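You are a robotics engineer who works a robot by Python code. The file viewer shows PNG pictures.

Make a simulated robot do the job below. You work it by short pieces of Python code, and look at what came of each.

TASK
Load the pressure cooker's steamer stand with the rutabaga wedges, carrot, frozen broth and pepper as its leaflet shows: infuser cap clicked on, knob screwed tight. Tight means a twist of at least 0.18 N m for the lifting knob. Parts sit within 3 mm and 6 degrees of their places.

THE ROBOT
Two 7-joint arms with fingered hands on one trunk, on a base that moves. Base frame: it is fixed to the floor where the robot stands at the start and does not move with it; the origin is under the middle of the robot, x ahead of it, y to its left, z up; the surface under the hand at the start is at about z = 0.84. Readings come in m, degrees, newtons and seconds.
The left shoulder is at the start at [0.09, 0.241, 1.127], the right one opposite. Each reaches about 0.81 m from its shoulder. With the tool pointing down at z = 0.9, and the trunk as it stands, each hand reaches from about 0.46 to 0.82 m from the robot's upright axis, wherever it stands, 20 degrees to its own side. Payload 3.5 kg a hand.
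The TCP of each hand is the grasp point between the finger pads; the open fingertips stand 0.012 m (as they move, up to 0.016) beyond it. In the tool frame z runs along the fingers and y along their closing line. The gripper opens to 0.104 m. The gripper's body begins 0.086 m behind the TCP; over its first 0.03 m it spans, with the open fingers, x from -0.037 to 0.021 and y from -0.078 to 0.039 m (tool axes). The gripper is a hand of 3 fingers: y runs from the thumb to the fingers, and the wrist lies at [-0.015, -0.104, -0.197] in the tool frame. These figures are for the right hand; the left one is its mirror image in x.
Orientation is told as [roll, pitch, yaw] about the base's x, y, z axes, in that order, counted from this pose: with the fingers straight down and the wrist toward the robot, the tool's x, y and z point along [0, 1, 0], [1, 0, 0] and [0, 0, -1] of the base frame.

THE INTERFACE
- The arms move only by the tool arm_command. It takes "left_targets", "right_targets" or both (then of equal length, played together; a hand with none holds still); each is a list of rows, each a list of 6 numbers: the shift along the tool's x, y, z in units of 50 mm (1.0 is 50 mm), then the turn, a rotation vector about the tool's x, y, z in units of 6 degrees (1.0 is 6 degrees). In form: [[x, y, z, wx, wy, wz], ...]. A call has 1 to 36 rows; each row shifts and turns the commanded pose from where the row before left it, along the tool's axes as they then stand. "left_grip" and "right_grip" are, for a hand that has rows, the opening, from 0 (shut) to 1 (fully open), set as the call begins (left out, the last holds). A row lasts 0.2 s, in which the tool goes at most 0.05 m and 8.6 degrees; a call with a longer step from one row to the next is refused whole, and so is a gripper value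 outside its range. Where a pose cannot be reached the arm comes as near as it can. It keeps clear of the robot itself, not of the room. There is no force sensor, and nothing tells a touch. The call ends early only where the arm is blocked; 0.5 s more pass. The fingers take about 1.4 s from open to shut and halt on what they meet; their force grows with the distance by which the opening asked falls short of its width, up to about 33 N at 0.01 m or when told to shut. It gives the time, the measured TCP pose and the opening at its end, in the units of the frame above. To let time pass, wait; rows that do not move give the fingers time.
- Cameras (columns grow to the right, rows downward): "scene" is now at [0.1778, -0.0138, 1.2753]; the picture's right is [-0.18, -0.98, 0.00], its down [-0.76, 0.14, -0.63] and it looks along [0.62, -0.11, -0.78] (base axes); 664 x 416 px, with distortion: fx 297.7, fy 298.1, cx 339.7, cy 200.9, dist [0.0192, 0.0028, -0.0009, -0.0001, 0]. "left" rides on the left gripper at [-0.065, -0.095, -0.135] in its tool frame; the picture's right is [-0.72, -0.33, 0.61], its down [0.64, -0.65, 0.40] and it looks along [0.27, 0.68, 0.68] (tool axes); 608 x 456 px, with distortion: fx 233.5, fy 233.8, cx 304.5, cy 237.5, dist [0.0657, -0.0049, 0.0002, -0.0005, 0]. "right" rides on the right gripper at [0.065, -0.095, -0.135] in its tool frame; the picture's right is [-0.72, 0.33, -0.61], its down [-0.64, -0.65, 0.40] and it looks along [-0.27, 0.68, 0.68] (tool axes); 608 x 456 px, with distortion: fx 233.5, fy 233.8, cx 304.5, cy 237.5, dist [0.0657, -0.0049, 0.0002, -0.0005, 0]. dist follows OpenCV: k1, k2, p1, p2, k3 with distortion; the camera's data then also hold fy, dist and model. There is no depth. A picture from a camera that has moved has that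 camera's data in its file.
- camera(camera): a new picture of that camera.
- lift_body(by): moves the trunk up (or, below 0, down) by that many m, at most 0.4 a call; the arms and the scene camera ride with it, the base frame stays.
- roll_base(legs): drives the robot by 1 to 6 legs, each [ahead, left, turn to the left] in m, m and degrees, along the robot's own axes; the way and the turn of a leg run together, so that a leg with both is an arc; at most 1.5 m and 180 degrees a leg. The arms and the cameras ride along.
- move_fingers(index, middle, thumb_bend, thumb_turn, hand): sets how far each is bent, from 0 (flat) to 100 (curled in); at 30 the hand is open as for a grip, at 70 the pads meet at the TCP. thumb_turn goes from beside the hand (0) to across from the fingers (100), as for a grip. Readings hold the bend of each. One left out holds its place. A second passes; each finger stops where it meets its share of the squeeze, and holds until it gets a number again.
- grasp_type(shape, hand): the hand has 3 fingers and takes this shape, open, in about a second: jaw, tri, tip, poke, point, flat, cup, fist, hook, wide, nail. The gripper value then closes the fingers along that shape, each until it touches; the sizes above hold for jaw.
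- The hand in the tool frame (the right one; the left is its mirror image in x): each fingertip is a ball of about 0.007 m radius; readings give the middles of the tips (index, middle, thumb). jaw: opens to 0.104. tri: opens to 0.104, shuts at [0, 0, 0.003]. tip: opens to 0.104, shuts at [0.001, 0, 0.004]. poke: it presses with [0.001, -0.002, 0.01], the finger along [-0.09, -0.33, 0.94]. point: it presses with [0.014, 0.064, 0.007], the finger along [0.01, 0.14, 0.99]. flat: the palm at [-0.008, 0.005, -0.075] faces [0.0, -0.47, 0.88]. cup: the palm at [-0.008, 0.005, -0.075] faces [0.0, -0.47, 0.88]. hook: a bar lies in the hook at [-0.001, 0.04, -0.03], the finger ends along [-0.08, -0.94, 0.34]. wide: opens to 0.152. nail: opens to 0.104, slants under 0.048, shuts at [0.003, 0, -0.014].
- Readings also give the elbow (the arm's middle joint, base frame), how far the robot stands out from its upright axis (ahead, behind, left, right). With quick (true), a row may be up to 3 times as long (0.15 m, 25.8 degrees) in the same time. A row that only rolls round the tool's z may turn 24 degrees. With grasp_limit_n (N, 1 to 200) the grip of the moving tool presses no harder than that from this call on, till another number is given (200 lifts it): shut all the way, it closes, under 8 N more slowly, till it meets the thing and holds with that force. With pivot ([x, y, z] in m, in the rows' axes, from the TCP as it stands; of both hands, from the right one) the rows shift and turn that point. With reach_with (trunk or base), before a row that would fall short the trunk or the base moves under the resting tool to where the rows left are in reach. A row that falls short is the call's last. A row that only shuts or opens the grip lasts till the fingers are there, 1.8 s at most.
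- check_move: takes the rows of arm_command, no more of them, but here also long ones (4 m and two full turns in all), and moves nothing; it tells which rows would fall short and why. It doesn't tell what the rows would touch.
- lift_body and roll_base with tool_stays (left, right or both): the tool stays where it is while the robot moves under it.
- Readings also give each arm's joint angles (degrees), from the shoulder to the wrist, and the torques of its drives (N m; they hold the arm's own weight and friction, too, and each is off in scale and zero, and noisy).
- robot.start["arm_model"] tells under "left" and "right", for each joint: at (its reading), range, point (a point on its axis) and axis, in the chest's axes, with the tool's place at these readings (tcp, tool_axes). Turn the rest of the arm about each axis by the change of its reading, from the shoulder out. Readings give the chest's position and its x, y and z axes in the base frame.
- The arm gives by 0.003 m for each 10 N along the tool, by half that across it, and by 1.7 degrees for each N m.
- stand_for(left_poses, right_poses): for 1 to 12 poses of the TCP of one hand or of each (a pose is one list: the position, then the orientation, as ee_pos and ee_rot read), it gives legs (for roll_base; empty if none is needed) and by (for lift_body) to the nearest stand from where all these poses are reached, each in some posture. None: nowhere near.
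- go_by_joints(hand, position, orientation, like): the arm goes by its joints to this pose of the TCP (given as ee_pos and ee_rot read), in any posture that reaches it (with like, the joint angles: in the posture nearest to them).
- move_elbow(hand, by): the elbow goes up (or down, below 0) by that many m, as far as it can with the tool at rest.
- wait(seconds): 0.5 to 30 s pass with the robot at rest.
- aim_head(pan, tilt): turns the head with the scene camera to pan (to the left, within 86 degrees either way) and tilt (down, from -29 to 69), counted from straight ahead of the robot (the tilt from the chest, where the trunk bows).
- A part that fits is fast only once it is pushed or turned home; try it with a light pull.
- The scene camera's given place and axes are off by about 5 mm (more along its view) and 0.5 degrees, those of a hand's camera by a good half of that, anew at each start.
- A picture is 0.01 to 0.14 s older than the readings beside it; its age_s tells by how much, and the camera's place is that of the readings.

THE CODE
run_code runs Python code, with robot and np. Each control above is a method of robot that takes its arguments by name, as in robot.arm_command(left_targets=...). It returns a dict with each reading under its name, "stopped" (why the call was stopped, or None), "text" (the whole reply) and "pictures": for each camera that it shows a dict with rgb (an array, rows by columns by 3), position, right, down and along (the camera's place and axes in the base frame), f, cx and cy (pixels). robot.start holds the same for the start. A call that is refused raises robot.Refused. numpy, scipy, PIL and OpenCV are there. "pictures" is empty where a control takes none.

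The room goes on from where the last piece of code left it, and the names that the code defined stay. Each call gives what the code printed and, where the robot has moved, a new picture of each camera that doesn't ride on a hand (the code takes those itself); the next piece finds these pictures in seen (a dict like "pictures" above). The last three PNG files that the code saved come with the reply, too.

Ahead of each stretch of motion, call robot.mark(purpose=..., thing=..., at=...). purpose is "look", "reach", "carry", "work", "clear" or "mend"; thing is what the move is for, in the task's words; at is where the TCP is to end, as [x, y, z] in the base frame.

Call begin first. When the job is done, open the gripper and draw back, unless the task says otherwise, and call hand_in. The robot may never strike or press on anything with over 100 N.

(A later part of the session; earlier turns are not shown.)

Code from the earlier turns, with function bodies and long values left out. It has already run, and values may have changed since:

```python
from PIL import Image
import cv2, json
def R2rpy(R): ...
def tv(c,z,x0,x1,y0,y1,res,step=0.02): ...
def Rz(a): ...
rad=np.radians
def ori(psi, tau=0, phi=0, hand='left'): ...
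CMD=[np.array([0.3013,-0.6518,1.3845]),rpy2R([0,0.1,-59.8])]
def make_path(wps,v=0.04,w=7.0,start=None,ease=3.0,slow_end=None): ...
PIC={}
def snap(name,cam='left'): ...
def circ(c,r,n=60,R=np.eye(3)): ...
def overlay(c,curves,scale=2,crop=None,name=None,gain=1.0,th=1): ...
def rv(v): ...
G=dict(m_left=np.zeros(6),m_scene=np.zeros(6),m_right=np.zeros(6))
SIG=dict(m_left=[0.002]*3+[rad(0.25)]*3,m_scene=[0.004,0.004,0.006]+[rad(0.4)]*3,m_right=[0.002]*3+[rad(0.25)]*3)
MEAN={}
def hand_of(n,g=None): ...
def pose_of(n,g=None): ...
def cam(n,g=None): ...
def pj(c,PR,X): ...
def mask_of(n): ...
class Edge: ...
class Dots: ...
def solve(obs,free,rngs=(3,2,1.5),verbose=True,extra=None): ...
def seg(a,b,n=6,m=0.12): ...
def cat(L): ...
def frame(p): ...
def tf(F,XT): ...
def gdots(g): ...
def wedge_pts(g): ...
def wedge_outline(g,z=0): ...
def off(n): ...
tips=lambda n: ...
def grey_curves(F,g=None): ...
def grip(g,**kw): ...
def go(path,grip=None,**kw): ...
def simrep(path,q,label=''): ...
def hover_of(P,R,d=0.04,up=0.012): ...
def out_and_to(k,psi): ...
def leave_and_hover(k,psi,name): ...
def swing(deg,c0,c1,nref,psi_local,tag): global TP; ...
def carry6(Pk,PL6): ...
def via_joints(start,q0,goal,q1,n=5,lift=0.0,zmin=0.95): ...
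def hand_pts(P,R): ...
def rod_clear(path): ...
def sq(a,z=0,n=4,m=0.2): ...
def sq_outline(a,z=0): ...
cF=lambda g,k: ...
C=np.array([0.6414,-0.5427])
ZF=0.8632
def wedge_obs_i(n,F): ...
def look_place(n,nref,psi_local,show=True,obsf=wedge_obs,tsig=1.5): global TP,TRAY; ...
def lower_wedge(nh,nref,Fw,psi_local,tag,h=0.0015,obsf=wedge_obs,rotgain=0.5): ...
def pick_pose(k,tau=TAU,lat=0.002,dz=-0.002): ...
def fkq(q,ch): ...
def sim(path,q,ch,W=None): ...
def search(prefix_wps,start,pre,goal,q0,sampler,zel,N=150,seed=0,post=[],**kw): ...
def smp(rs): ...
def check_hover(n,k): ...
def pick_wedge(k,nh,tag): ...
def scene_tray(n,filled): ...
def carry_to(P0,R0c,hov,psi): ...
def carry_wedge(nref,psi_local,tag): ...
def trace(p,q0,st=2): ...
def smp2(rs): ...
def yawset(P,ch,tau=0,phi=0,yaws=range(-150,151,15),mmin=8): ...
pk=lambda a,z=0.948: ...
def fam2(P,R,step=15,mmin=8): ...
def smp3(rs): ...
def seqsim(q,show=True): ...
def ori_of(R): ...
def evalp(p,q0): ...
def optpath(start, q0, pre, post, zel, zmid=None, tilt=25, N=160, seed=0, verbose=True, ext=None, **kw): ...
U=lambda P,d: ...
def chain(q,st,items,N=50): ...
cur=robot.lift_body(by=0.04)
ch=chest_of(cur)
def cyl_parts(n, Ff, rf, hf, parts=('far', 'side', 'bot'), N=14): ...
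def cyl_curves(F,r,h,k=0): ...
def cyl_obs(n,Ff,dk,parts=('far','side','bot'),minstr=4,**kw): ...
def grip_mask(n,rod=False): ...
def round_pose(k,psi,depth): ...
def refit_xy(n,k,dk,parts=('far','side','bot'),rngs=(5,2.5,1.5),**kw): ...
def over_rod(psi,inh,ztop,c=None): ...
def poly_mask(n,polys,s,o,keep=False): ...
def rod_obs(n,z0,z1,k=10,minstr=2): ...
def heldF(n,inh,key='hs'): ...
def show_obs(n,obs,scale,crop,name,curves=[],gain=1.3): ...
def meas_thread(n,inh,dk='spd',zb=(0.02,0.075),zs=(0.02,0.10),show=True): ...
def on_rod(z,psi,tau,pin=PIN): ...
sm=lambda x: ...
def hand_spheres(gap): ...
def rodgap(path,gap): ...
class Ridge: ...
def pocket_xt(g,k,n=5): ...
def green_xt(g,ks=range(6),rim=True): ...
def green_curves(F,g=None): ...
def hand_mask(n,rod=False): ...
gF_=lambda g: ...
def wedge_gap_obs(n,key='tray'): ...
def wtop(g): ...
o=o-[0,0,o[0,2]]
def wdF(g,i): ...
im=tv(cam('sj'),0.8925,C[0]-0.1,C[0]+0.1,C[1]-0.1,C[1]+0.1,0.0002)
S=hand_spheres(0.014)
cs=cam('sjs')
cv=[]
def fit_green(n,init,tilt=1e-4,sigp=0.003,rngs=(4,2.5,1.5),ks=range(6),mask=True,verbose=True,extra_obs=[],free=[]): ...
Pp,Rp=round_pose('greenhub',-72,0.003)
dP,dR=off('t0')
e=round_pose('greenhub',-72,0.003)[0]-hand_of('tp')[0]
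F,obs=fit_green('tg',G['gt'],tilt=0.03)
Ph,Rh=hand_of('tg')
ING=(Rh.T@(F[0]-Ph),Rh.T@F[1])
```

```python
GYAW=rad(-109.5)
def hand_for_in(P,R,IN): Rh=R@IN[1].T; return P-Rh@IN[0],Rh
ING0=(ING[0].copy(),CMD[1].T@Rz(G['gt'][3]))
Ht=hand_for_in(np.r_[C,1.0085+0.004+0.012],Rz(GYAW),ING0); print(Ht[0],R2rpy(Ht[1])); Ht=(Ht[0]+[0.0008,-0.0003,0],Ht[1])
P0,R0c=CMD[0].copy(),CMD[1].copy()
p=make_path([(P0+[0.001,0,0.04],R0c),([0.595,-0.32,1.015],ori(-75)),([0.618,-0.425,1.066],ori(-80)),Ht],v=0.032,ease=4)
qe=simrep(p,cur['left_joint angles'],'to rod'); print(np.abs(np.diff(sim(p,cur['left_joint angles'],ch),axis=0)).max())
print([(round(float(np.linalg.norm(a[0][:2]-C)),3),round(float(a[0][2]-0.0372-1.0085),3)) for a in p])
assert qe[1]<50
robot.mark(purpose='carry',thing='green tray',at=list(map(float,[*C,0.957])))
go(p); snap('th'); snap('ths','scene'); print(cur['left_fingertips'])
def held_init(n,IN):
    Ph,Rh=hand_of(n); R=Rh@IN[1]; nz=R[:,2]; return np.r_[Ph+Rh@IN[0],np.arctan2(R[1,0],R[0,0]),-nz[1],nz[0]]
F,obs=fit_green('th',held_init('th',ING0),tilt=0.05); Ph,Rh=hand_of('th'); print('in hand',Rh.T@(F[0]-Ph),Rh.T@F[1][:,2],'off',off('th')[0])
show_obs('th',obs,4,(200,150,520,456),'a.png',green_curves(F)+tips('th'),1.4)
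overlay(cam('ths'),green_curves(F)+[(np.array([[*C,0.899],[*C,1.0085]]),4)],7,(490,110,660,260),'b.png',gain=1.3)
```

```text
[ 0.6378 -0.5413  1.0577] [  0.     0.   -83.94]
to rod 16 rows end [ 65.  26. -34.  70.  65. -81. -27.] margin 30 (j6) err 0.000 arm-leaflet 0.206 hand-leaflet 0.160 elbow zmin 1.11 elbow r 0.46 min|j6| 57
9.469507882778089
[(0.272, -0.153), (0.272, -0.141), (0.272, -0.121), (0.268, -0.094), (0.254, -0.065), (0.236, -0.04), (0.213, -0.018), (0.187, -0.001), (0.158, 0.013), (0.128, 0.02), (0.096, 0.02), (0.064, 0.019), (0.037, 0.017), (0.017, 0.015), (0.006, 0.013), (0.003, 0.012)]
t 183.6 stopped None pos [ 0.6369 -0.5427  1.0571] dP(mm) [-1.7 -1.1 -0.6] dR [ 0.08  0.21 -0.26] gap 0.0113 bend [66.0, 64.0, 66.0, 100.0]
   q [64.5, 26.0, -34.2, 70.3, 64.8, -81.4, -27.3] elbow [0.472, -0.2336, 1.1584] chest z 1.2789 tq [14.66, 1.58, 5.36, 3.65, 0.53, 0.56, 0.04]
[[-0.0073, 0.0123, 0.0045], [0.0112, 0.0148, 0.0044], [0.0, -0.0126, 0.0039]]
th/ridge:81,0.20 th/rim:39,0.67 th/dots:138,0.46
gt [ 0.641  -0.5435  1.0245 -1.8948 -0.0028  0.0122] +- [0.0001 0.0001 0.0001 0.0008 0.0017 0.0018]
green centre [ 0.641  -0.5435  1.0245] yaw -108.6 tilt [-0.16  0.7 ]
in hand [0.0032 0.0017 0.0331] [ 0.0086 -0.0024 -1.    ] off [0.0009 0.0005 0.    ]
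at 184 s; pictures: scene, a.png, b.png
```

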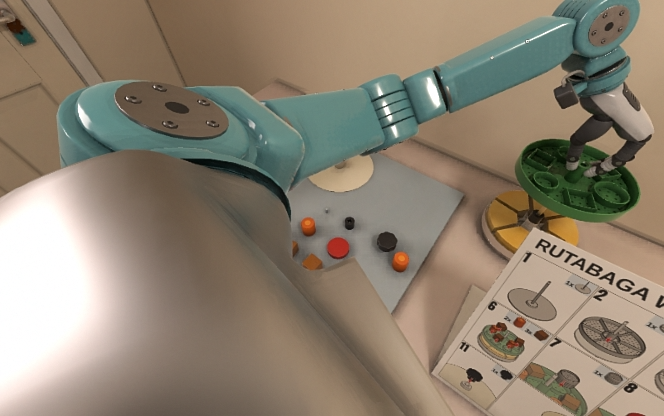

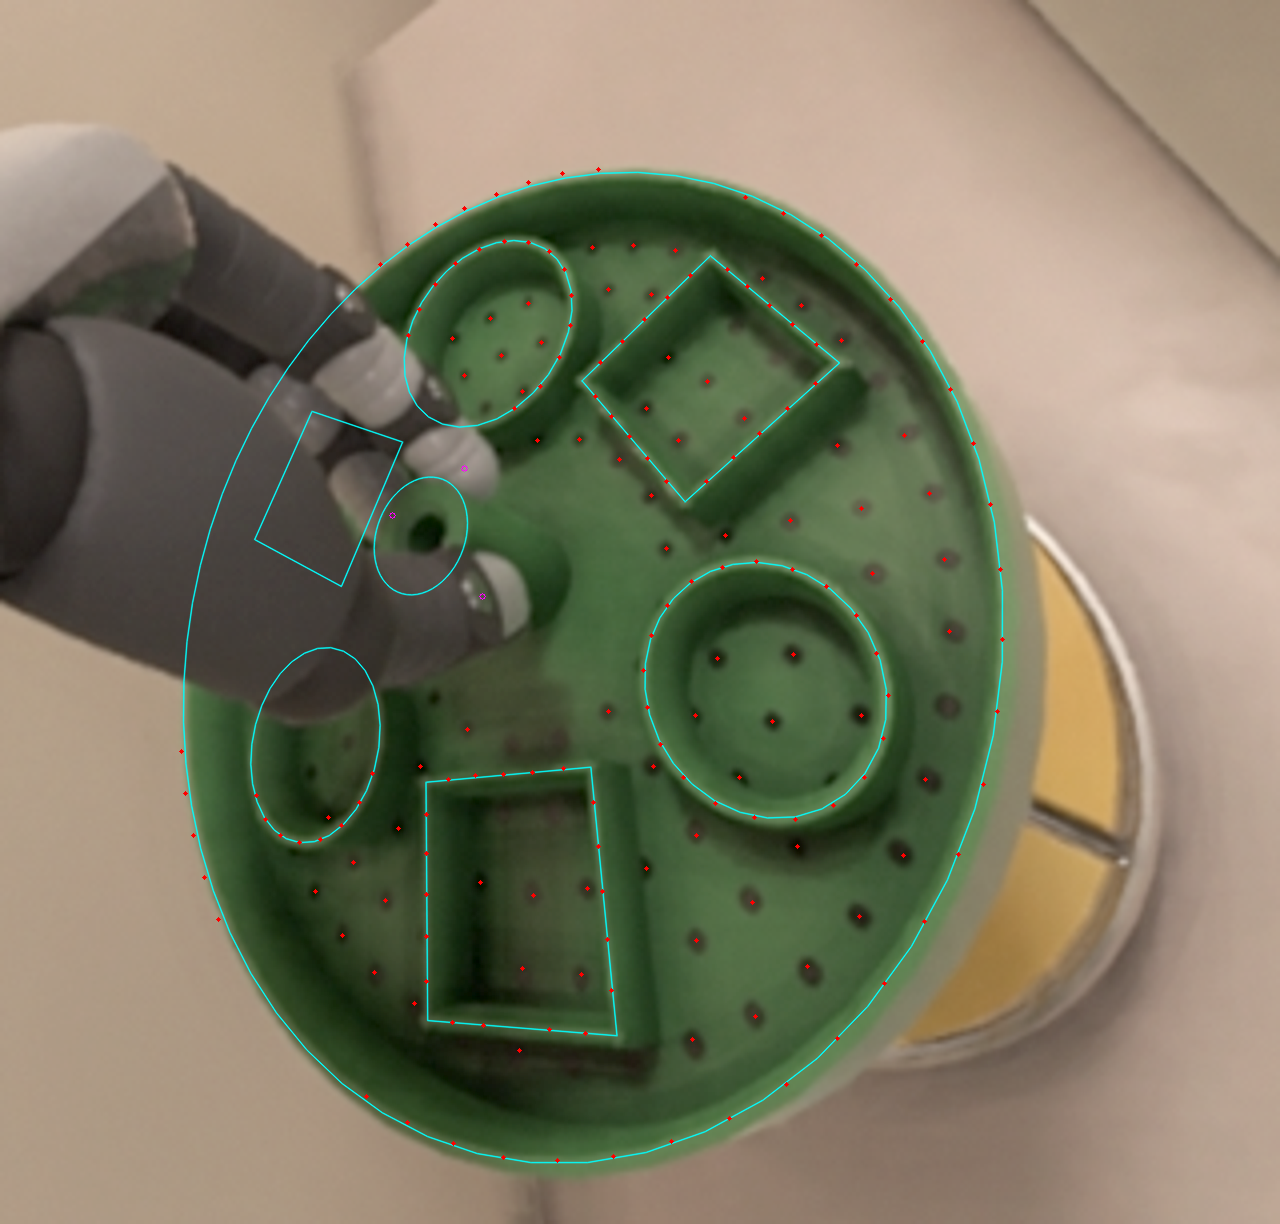

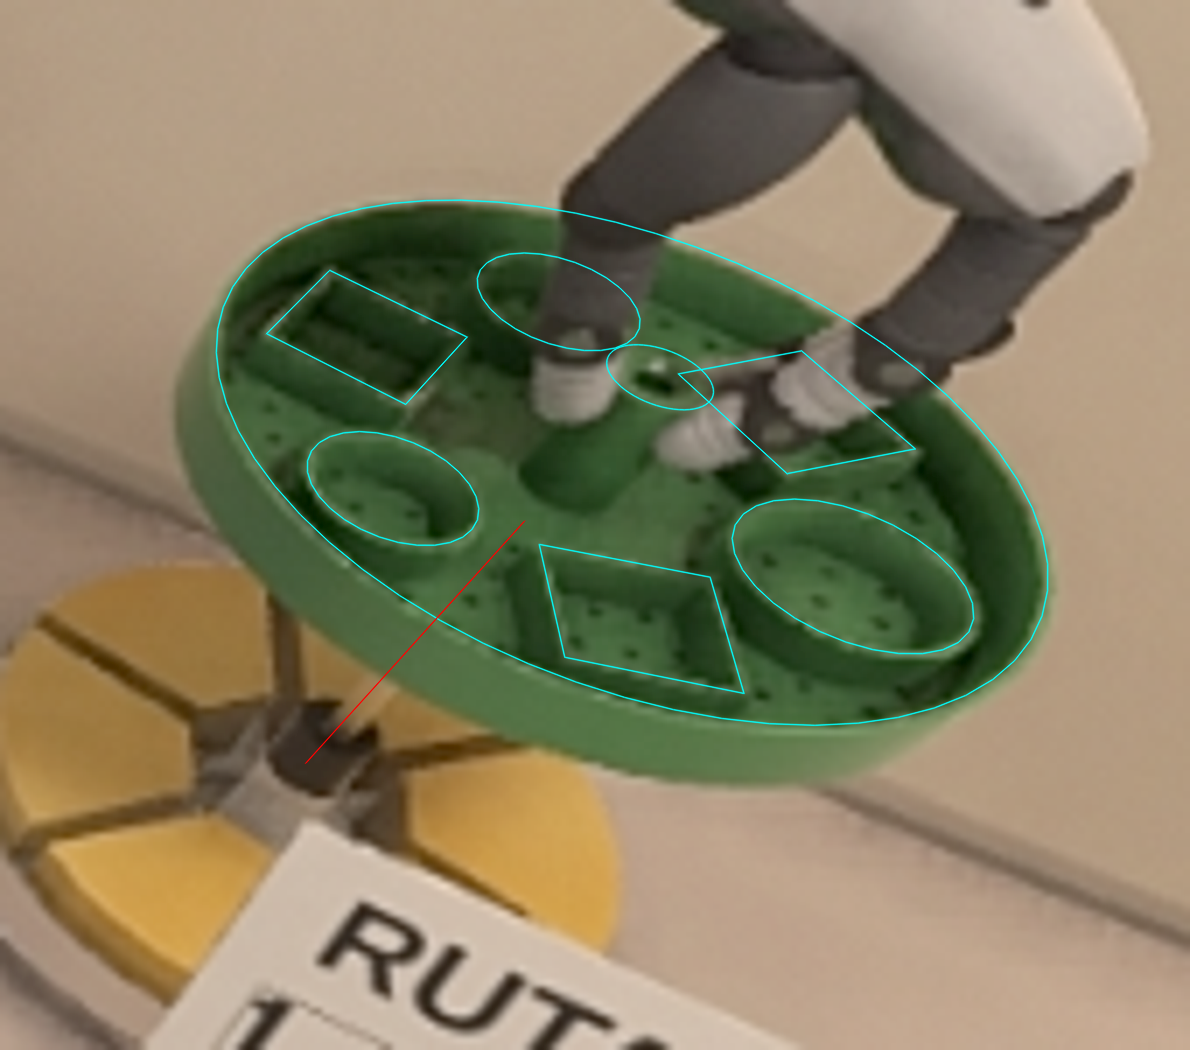

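```python
def wdF(g,i):
    Rt=rv([g['gy'][2],g['gy'][3],0])@Rz(g['gy'][0]+rad(30+60*i)); d=g['wd%d'%i]; R=Rt@Rz(d[2]); cen=np.array([0.056,0,0])
    return np.r_[C,g['gy'][1]]+Rt@(cen+[d[0],d[1],0])-R@cen,R
def wedges_xt(g): return cat([tf(wdF(g,i),wtop(g)) for i in range(6)])
# refit the wedge tops with the scene pictures as well, as a landmark for later
obs=[]
for n in ['sh','sr','h0','sj','t0s','s0s']:
    if PIC[n]['cam']=='left': hand_mask(n,rod=True)
    else:
        PIC[n].pop('mask',None); m=mask_of(n).copy(); cv2.fillPoly(m,[np.array([(532,224),(663,270),(663,415),(420,415),(430,370)],np.int32)],0); PIC[n]['mask']=m
    obs.append(Edge(n,wedges_xt,name='w',chan=[0.6,0.5,-0.6],pol=1,minstr=6,sig=0.5))
obs+=[rod_obs('t0s',0.03,0.105,14),rod_obs('s0s',0.02,0.105,14),rod_obs('sh',0.02,0.075),rod_obs('sj',0.02,0.06),rod_obs('sr',0.03,0.09),rod_obs('h0',0.02,0.09)]
G['rod'][:2]=C; solve(obs,['gy']+['wd%d'%i for i in range(6)]+['d_sh','d_sr','d_h0','d_sj','d_t0s','d_s0s'],rngs=(3,2,1.5),verbose=False)
print(' '.join('%s/%s:%d,%.2f'%(o.n,o.name,len(r_),np.sqrt(np.mean(r_**2))*o.sig) for o in obs for r_ in [o.res(G,pose_of(o.n))] if len(r_)))
print('yaw %.1f'%np.degrees(G['gy'][0]),G['gy'][1],np.degrees(G['gy'][2:]),[np.round(G['wd%d'%i][:2]*1000,1).tolist() for i in range(6)],[np.round(G['d_'+n][:3]*1000,1).tolist() for n in ['sh','sr','h0','sj','t0s','s0s']])
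def scene_mask(n,hand=None):
    PIC[n].pop('mask',None); m=mask_of(n).copy(); cv2.fillPoly(m,[np.array([(532,224),(663,270),(663,415),(420,415),(430,370)],np.int32)],0)
    if hand:
        Ph,Rh=hand_of(hand); PR=pose_of(n)
        for s_ in hand_spheres(PIC[hand]['state']['left_finger_gap']):
            X=Ph+Rh@s_[:3]; u=pj(PIC[n],PR,X)[0]; cv2.circle(m,(int(round(u[0])),int(round(u[1]))),int(s_[3]*1.15*298/((X-PR[0])@PR[1])[2]+1.5),0,-1)
    PIC[n]['mask']=m
class Hidden:   # drops model points that lie behind a disc (a tray or the lid)
    def __init__(s,o,discs): s.o,s.discs=o,discs; s.n,s.sig,s.name=o.n,o.sig,o.name
    def update(s,g,rng):
        s.o.update(g,rng); X,_=s.o.f(g); cp=pose_of(s.n,g)[0]
        for c,r in s.discs(g):
            t=(c[2]-X[:,2])/(cp[2]-X[:,2]); Y=X+t[:,None]*(cp-X); s.o.ok&=~((t>0)&(np.linalg.norm(Y[:,:2]-c[:2],axis=1)<r))
        s.ok,s.e=s.o.ok,s.o.e
    def res(s,g,PR): return s.o.res(g,PR)
gdisc=lambda g:[(g['gt'][:3]+[0,0,dz],0.094) for dz in (-0.004,0.007,0.017)]
scene_mask('ths','th')
wobs=lambda n,discs:Hidden(Edge(n,wedges_xt,name='w',chan=[0.6,0.5,-0.6],pol=1,minstr=6,sig=0.5),discs)
ex=[wobs('th',gdisc),wobs('ths',gdisc),Ridge('ths',lambda g:tf(gF_(g),green_xt(g,[0,3,4,5],rim=False)),minstr=1.5,w=1.1,sig=0.5)]
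F,obs=fit_green('th',G['gt'],tilt=0.05,extra_obs=ex,free=['d_th','d_ths'],rngs=(3,2,1.5)); print('bottom - rod',np.round((F[0]-0.004*F[1][:,2]-np.r_[C,1.0085])*1000,1),'off',off('th')[0])
show_obs('ths',obs,7,(470,110,660,260),'b.png',green_curves(F))
```

```text
sh/w:144,0.30 sr/w:115,0.30 h0/w:96,0.41 sj/w:139,0.31 t0s/w:118,0.27 s0s/w:117,0.13 t0s/rod:26,0.49 s0s/rod:25,0.51
yaw -229.6 0.8915924507616041 [ 0.0798 -0.0514] [[1.9, 2.3], [2.7, 0.7], [2.9, -0.6], [2.2, -1.6], [1.6, 0.1], [1.2, 1.6]] [[0.9, -0.3, 0.1], [0.3, -0.1, 0.1], [-1.0, 0.5, 0.3], [-0.3, 0.1, -0.4], [0.0, 0.0, 0.1], [0.2, 0.0, 0.1]]
th/ridge:81,0.20 th/rim:39,0.69 th/dots:138,0.46 th/w:18,0.37 ths/w:90,0.42 ths/ridge:80,0.25
gt [ 0.6409 -0.5438  1.0243 -1.8947 -0.0022  0.0138] +- [0.0002 0.0002 0.0003 0.0012 0.0017 0.0019]
d_th [-0.1 -0.3 -0.2] [-0.01  0.03  0.01] +- [0.2 0.2 0.3] [0.05 0.05 0.06]
d_ths [ 0.3  0.  -0.2] [ 0.03 -0.02 -0.  ] +- [0.7 0.7 0.8] [0.06 0.06 0.07]
green centre [ 0.6409 -0.5438  1.0243] yaw -108.6 tilt [-0.13  0.79]
bottom - rod [-0.6 -1.1 11.8] off [0.0009 0.0008 0.0003]
at 184 s; pictures: b.png
```

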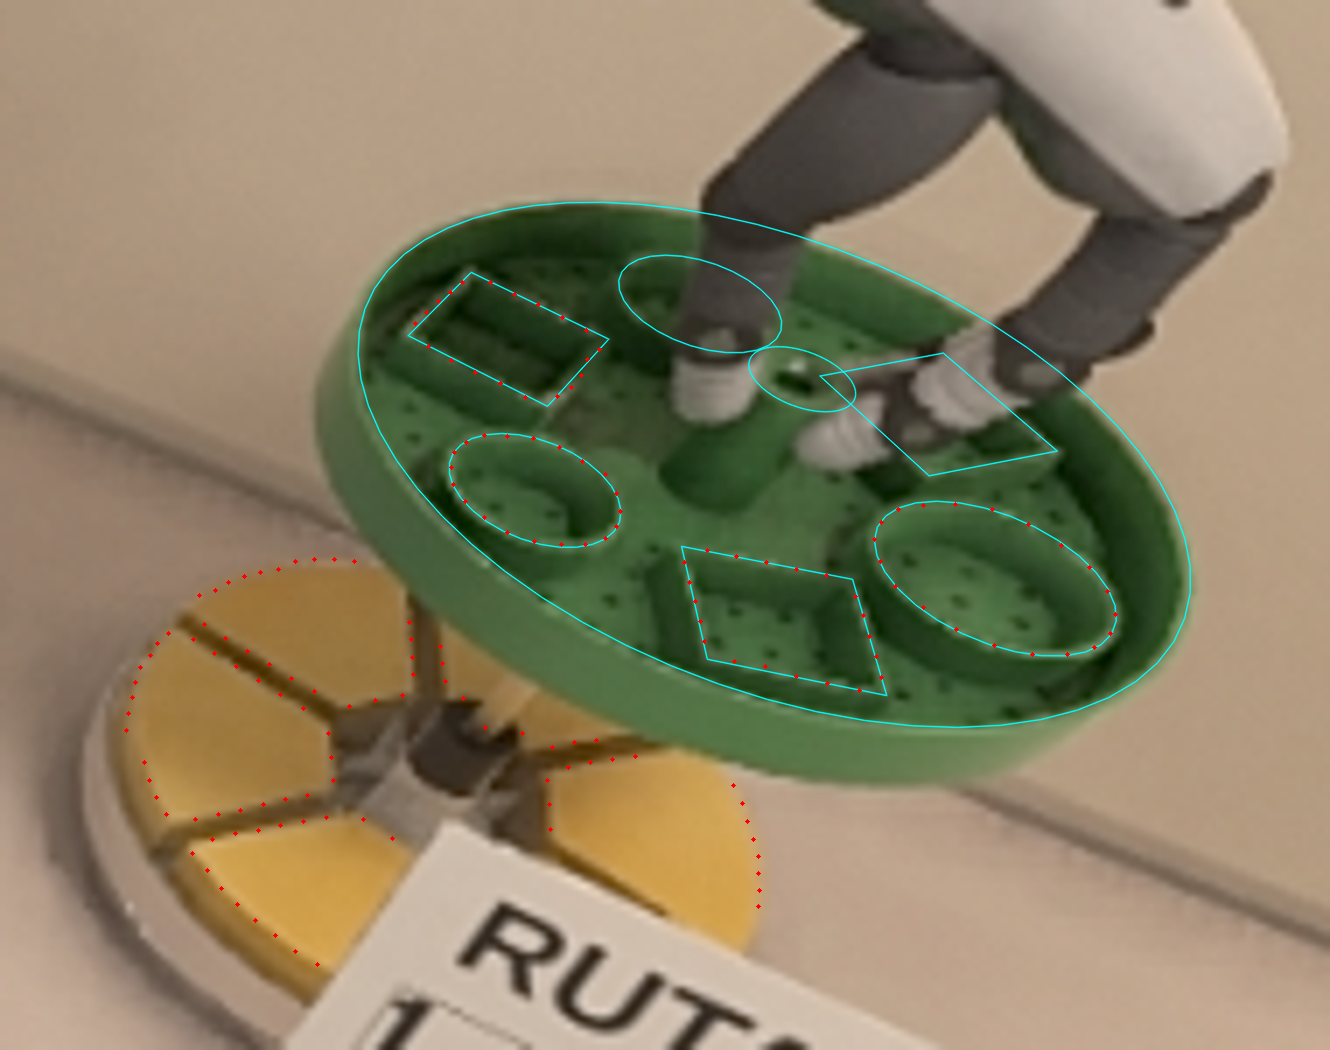

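```python
R1=Rz(rad(-0.8))@CMD[1]; tg=CMD[0]+[0.0004,0.0006,-0.020]
go(make_path([(CMD[0]+[0.0004,0.0006,-0.006],R1),(tg,R1)],v=0.005,ease=1.5)); snap('ti'); snap('tis','scene'); print(cur['left_fingertips'])
F,obs=fit_green('ti',held_init('ti',ING0),tilt=0.05); Ph,Rh=hand_of('ti'); print('in hand',Rh.T@(F[0]-Ph),Rh.T@F[1][:,2],'off',off('ti')[0])
scene_mask('tis','ti'); ex=[wobs('ti',gdisc),wobs('tis',gdisc),Ridge('tis',lambda g:tf(gF_(g),green_xt(g,[0,3,4,5],rim=False)),minstr=1.5,w=1.1,sig=0.5)]
F,obs=fit_green('ti',G['gt'],tilt=0.05,extra_obs=ex,free=['d_ti','d_tis'],rngs=(3,2,1.5)); print('bottom - rod',np.round((F[0]-0.004*F[1][:,2]-np.r_[C,1.0085])*1000,1))
show_obs('tis',obs,7,(470,110,660,260),'b.png',green_curves(F))
```

```text
t 185.1 stopped None pos [ 0.6384 -0.5401  1.037 ] dP(mm) [-0.6  0.9 -0.7] dR [-0.01  0.1   0.14] gap 0.0114 bend [66.0, 64.0, 66.0, 100.0]
   q [62.6, 25.9, -34.3, 69.4, 64.7, -79.4, -29.2] elbow [0.4687, -0.2327, 1.1509] chest z 1.2789 tq [14.29, 0.83, 5.92, 2.91, 0.54, 0.72, 0.02]
[[-0.0056, 0.0129, 0.0042], [0.0115, 0.0152, 0.0031], [0.0, -0.0126, 0.0039]]
ti/ridge:25,0.77 ti/rim:39,0.71 ti/dots:12,0.75
gt [ 0.6416 -0.542   1.0068 -1.9194  0.0214  0.0162] +- [0.0001 0.0001 0.0002 0.0022 0.0034 0.0035]
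green centre [ 0.6416 -0.542   1.0068] yaw -110.0 tilt [1.23 0.93]
in hand [0.0032 0.0013 0.0307] [ 0.0109  0.0237 -0.9997] off [0.0006 0.     0.0001]
ti/ridge:54,0.77 ti/rim:41,0.86 ti/dots:40,0.58 ti/w:14,0.30 tis/w:64,0.40 tis/ridge:68,0.22
gt [ 0.6414 -0.5426  1.0051 -1.8369  0.0159  0.0089] +- [0.0002 0.0002 0.0003 0.002  0.0022 0.0027]
d_ti [-0.5 -0.5 -0.2] [-0.02  0.02  0.01] +- [0.2 0.2 0.3] [0.06 0.06 0.06]
d_tis [0.2 0.1 0.1] [ 0.02 -0.01 -0.02] +- [0.8 0.7 0.8] [0.07 0.06 0.07]
green centre [ 0.6414 -0.5426  1.0051] yaw -105.2 tilt [0.91 0.51]
bottom - rod [-0.   0.2 -7.4]
at 185 s; pictures: scene, b.png
```

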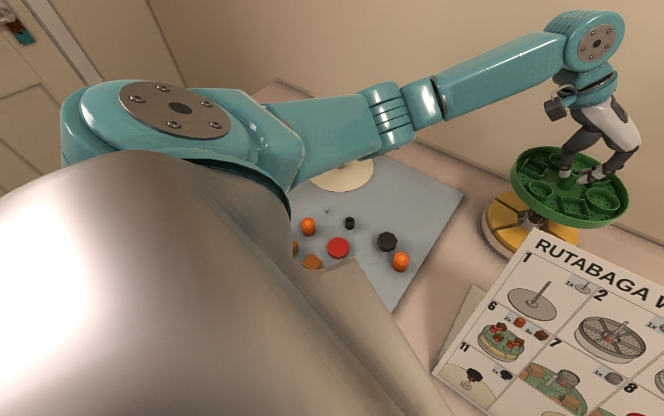

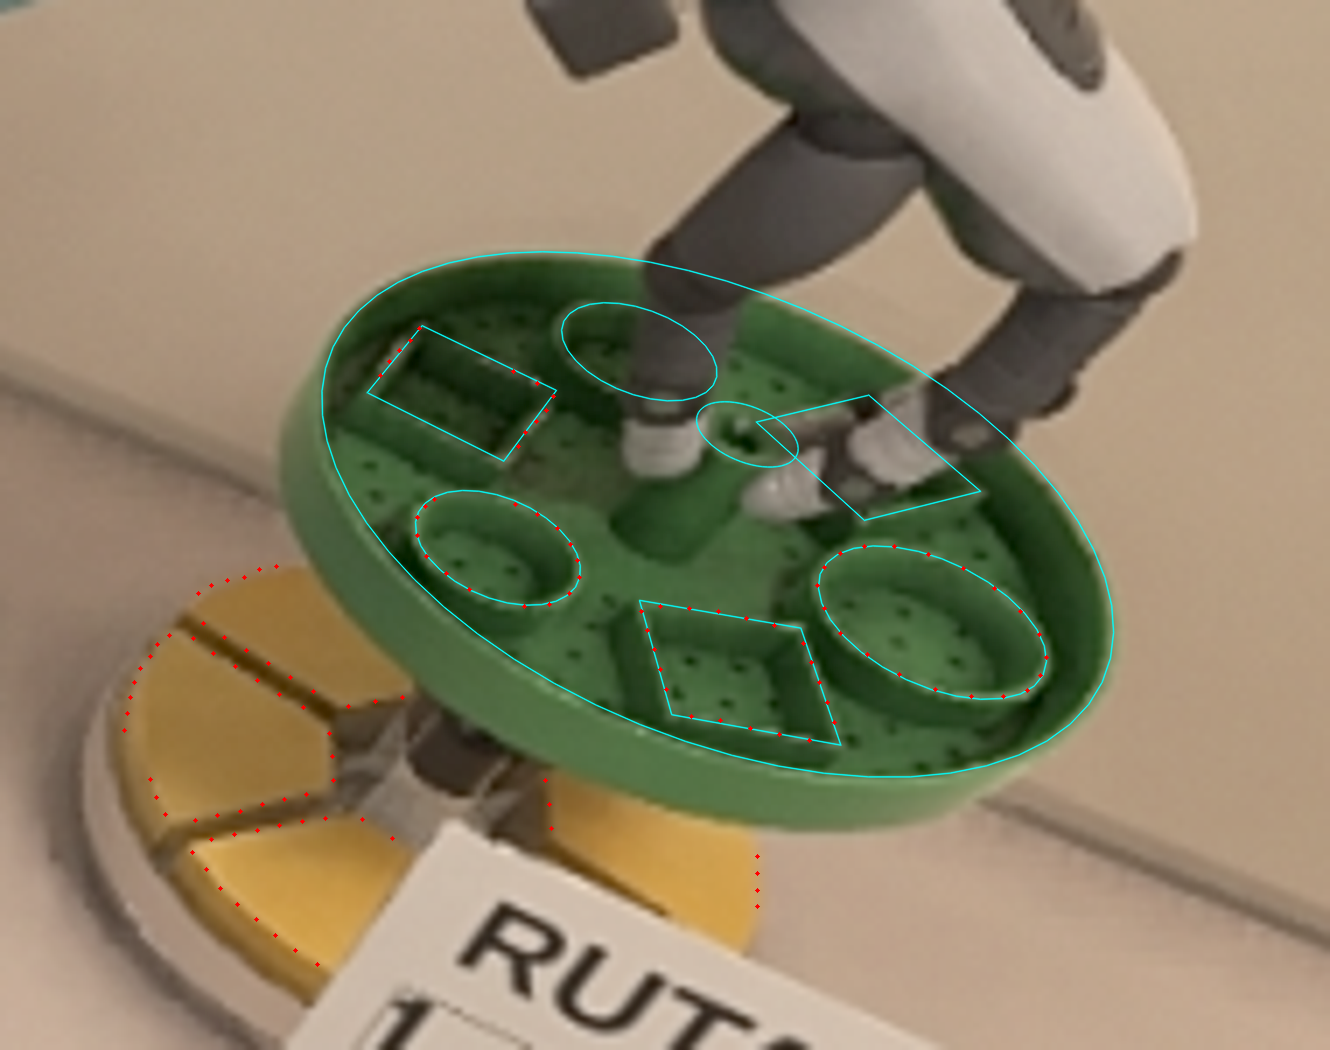

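```python
def green_search(n,init,span=10,mask=True):
    if mask: hand_mask(n,rod=(mask=='rod'))
    D=Dots(n,None,bs=1.3,thr=0.6); b=None; X=gdots(G)
    for da in np.arange(-span,span+0.1,0.5):
        t_=np.array(init,float); t_[3]+=rad(da); F_=frame(t_); uv=pj(PIC[n],pose_of(n),X@F_[1].T+F_[0])
        d=np.linalg.norm(uv[:,None]-D.B[None],axis=2).min(1); sc=np.exp(-d**2/8).sum()
        if b is None or sc>b[0]: b=(sc,t_)
    return b[1]
G['d_ti'][:]=0; G['d_tis'][:]=0
F,obs=fit_green('ti',green_search('ti',held_init('ti',ING0)),tilt=0.05); 
F,obs=fit_green('ti',G['gt'],tilt=0.05,extra_obs=ex,free=['d_ti','d_tis'],rngs=(3,2,1.5)); print('bottom - rod',np.round((F[0]-0.004*F[1][:,2]-np.r_[C,1.0085])*1000,1))
Ph,Rh=hand_of('ti'); print('in hand',Rh.T@(F[0]-Ph),Rh.T@F[1][:,2],'off',off('ti')[0])
show_obs('ti',obs,4,(200,150,520,456),'a.png',green_curves(F)+tips('ti'),1.4)
```

```text
ti/ridge:82,0.24 ti/rim:40,0.70 ti/dots:144,0.44
gt [ 0.642  -0.5423  1.0046 -1.8335  0.0078  0.0086] +- [0.0001 0.0001 0.0001 0.0008 0.0016 0.0017]
green centre [ 0.642  -0.5423  1.0046] yaw -105.1 tilt [0.45 0.49]
ti/ridge:82,0.24 ti/rim:38,0.64 ti/dots:146,0.46 ti/w:14,0.32 tis/w:64,0.41 tis/ridge:80,0.23
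gt [ 0.6416 -0.5428  1.0045 -1.8337  0.0079  0.0102] +- [0.0002 0.0002 0.0003 0.0012 0.0017 0.0018]
d_ti [-0.4 -0.5 -0.1] [-0.01  0.03  0.  ] +- [0.2 0.2 0.3] [0.05 0.06 0.06]
d_tis [ 0.   0.1 -0. ] [ 0.01 -0.02 -0.01] +- [0.7 0.7 0.8] [0.07 0.06 0.07]
green centre [ 0.6416 -0.5428  1.0045] yaw -105.1 tilt [0.45 0.59]
bottom - rod [ 0.1 -0.1 -8. ]
in hand [0.0035 0.0016 0.033 ] [ 0.0056  0.0098 -0.9999] off [0.001  0.0005 0.0002]
at 185 s; pictures: a.png
```

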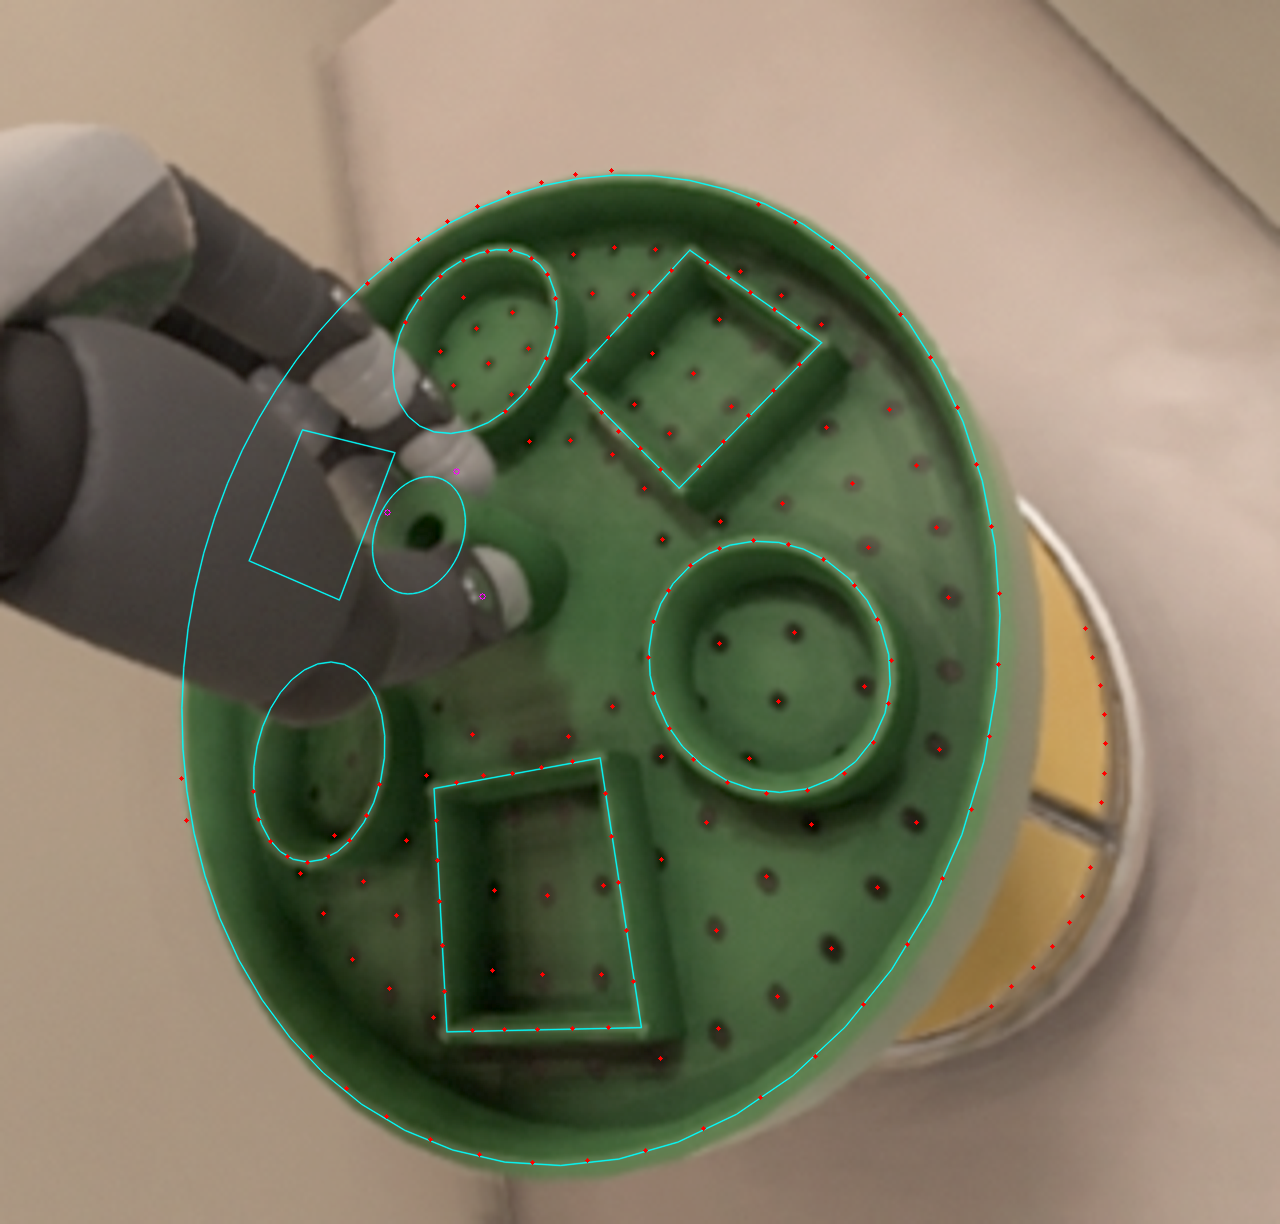

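```python
Q=Rz(GYAW-G['gt'][3]); c0=F[0].copy(); dz=0.9243-c0[2]
piv=np.r_[(CMD[0]+CMD[1]@[0.0035,0.0016,0])[:2],0]; tg=piv+Q@(CMD[0]-piv)+[-0.0005,-0.0002,dz]
p=make_path([(tg,Q@CMD[1])],v=0.011,ease=3); print(rodgap(p,0.012))
go(p); snap('td'); snap('tds','scene'); print(cur['left_fingertips'])
i_=held_init('td',(Rh.T@(F[0]-Ph),Rh.T@F[1])); F,obs=fit_green('td',green_search('td',i_),tilt=0.05); Ph,Rh=hand_of('td'); print('in hand',Rh.T@(F[0]-Ph),Rh.T@F[1][:,2],'off',off('td')[0])
show_obs('td',obs,4,(200,150,520,456),'a.png',green_curves(F)+tips('td'),1.4)
overlay(cam('tds'),green_curves(F),7,(470,120,640,270),'b.png',gain=1.3)
```

```text
[16 12  6  3  3  2  2  2  2  2  2]
t 187.7 stopped None pos [ 0.6381 -0.5417  0.9562] dP(mm) [-0.5 -0.8 -1.3] dR [0.3  0.3  0.08] gap 0.0111 bend [66.0, 64.0, 66.0, 100.0]
   q [57.4, 23.3, -35.1, 60.6, 65.7, -72.1, -41.7] elbow [0.4531, -0.2419, 1.1265] chest z 1.2789 tq [14.42, 1.21, 5.37, 3.69, 0.51, 0.52, 0.05]
[[-0.0057, 0.0118, 0.0031], [0.0115, 0.0152, 0.0031], [0.0013, -0.0125, 0.0028]]
td/ridge:82,0.25 td/rim:39,0.67 td/dots:142,0.48
gt [ 0.6417 -0.5425  0.9235 -1.947   0.0204  0.0042] +- [0.0001 0.0001 0.0001 0.0008 0.0017 0.0017]
green centre [ 0.6417 -0.5425  0.9235] yaw -111.6 tilt [1.17 0.24]
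in hand [0.0041 0.0012 0.0331] [-0.0004  0.0168 -0.9999] off [0.001  0.0006 0.001 ]
at 188 s; pictures: scene, a.png, b.png
```

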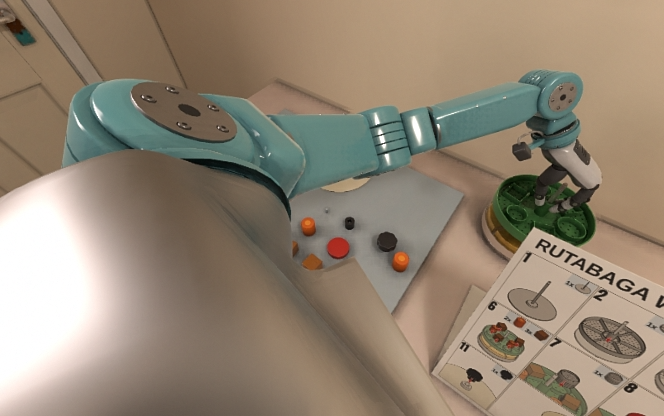

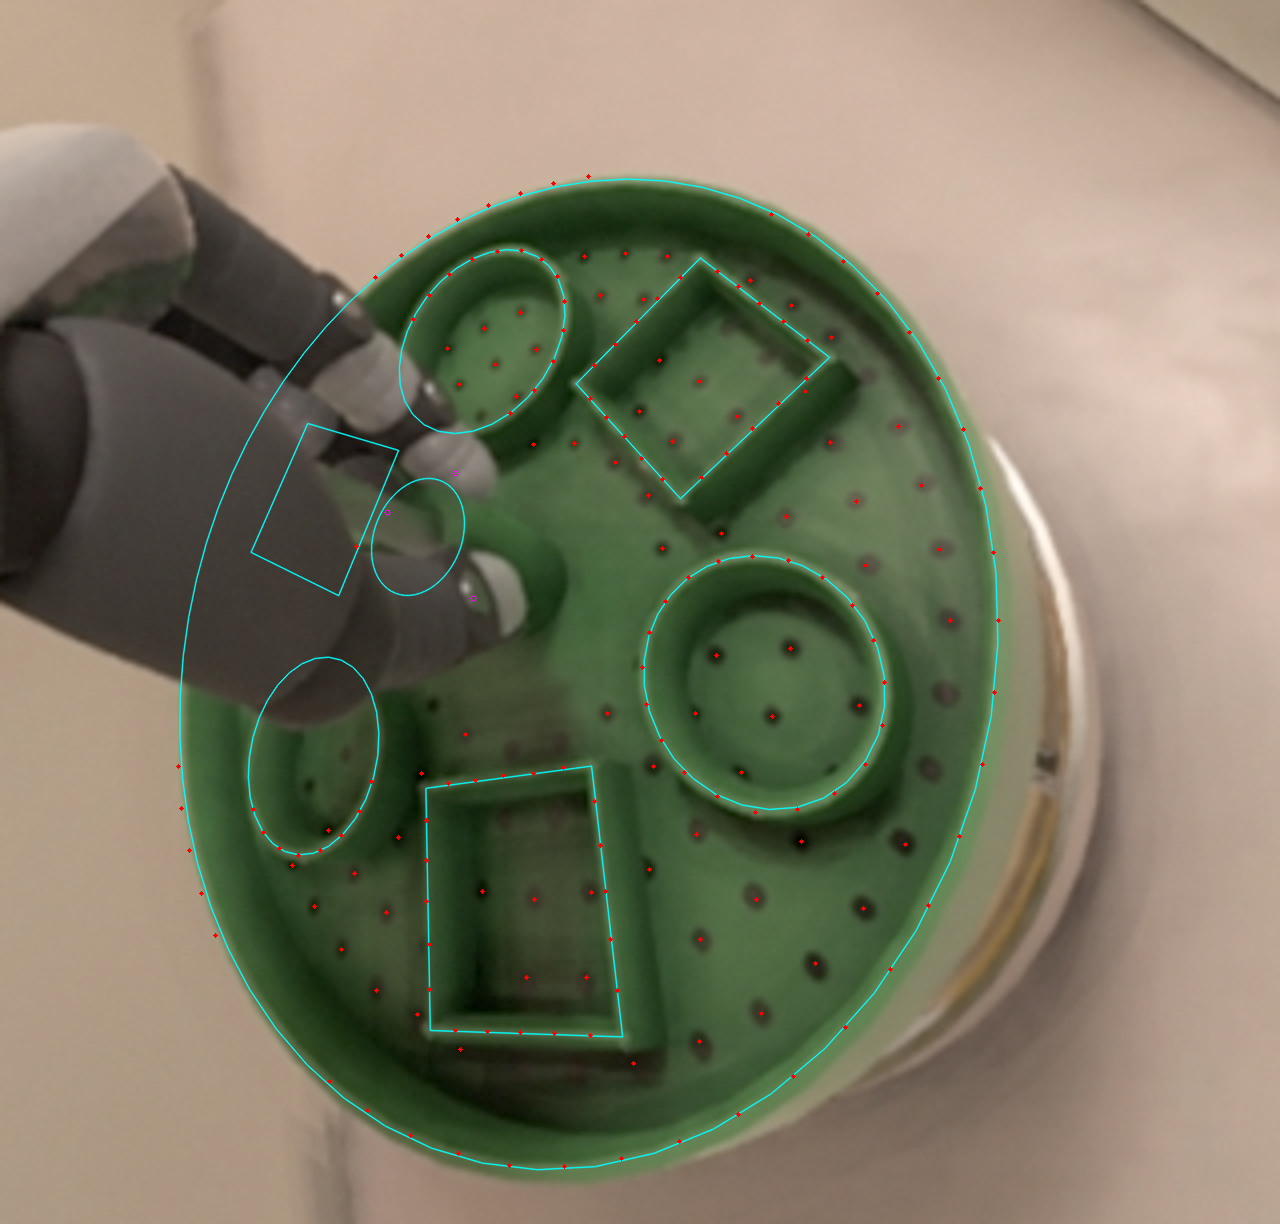

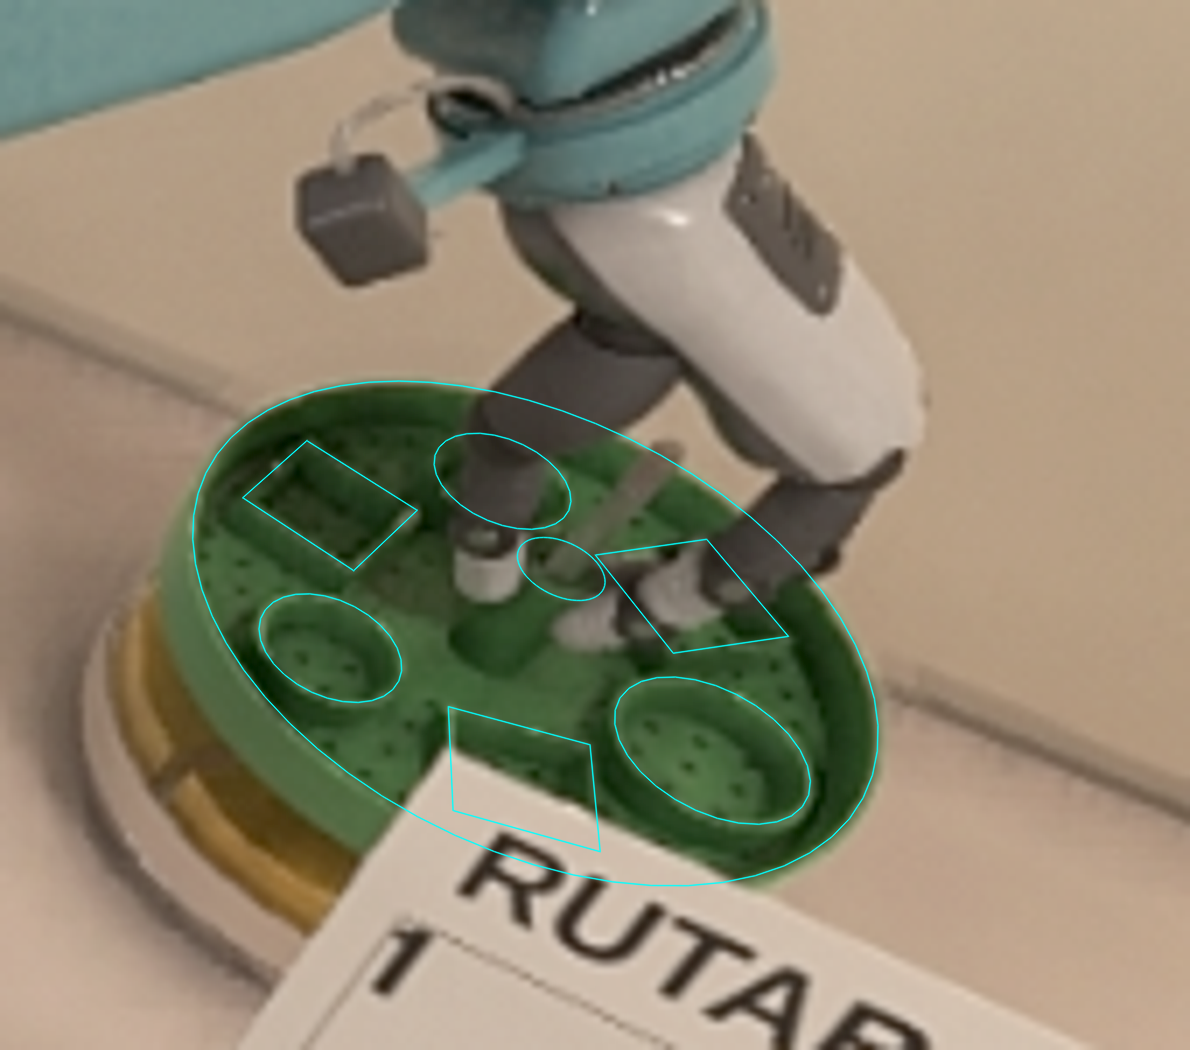

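```python
print(G['cub'],G['cube1'],G['cube2'],G['cube3'])
G['cbd']=np.array([0.0145,0.029]); SIG['cbd']=[0.002,0.002]; MEAN['cbd']=G['cbd'].copy(); G['cbz']=np.array([0.881]); SIG['cbz']=[0.001]; MEAN['cbz']=G['cbz'].copy()
cubeF=lambda g,k:(np.r_[g[k][:2],g['cbz'][0]],Rz(g[k][2]))
def box_edges(n,Ff,inner=False,N=5):
    # silhouette edges (and, if asked, the visible inner top edges) of a cube with top centre F[0]
    cp=pose_of(n)[0]; P,R=Ff(G); d=R.T@(cp-P); a=G['cbd'][0]
    nrm=[(1,0),(0,1),(-1,0),(0,-1)]; vis=[d[0]*x+d[1]*y>a+0.002 for x,y in nrm]; cs=[(1,-1),(1,1),(-1,1),(-1,-1)]
    def f(g):
        a,h=g['cbd']; L=[]; c=[np.array([x*a,y*a,0]) for x,y in cs]; dn=np.array([0,0,-h])
        for i in range(4):
            p,q=c[i],c[(i+1)%4]
            if inner:
                if vis[i]: L.append(seg(p,q,N,0.2))
                continue
            L.append(seg(p+dn,q+dn,N,0.2) if vis[i] else seg(p,q,N,0.2))
            if vis[i] and not vis[i-1]: L.append(seg(p,p+dn,N-1,0.25))
            if vis[i] and not vis[(i+1)%4]: L.append(seg(q+dn,q,N-1,0.25))
        return tf(Ff(g),cat(L))
    return f
def cube_curves(F):
    a,h=G['cbd']; return [sq_outline(a)@F[1].T+F[0],(sq_outline(a,-h)@F[1].T+F[0],2)]
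BRN=[0.7,0.0,-0.7]
def cube_obs(n,Ff,inner=True,minstr=3):
    o=[Edge(n,box_edges(n,Ff),name='sil',chan=BRN,pol=1,minstr=minstr,sig=0.4)]
    if inner: o.append(Edge(n,box_edges(n,Ff,True),name='in',minstr=2.5,sig=0.8))
    return o
obs=[]; old={k:G[k].copy() for k in ('cube1','cube2','cube3')}
for n in ['s0','sp','d2','b2','e0']:
    for k in old: obs+=cube_obs(n,lambda g,k=k:cubeF(g,k),inner=False)
solve(obs,['cube1','cube2','cube3','cbd','cbz','d_s0','d_sp','d_d2','d_b2','d_e0'],rngs=(5,3,1.5),verbose=False)
print(' '.join('%s:%d,%.2f'%(o.n,len(r_),np.sqrt(np.mean(r_**2))*o.sig) for o in obs for r_ in [o.res(G,pose_of(o.n))] if len(r_)))
for k in old: print(k,G[k][:2],np.degrees(G[k][2]).round(1),np.round((G[k]-old[k])[:2]*1000,1))
print(G['cbd'],G['cbz'])
show_obs('s0',obs,5,(420,100,608,380),'a.png',sum([cube_curves(cubeF(G,k)) for k in old],[]))
```

```text
[0.0144 0.881 ] [ 0.371  -0.0723 -0.4804] [ 0.3525 -0.1145 -0.0411] [ 0.3435 -0.1788 -0.1967]
s0:15,0.94 s0:23,0.34 s0:25,0.34 sp:16,1.10 sp:20,0.36 sp:27,0.68 d2:28,0.30 d2:10,0.36 b2:23,0.54 b2:28,0.18 b2:28,0.26 e0:26,0.26 e0:3,0.32
cube1 [ 0.3713 -0.0721] -26.3 [0.3 0.2]
cube2 [ 0.3526 -0.114 ] -2.8 [0.  0.5]
cube3 [ 0.3436 -0.1782] -11.9 [0.1 0.6]
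[0.0142 0.0287] [0.8817]
at 188 s; pictures: a.png
```

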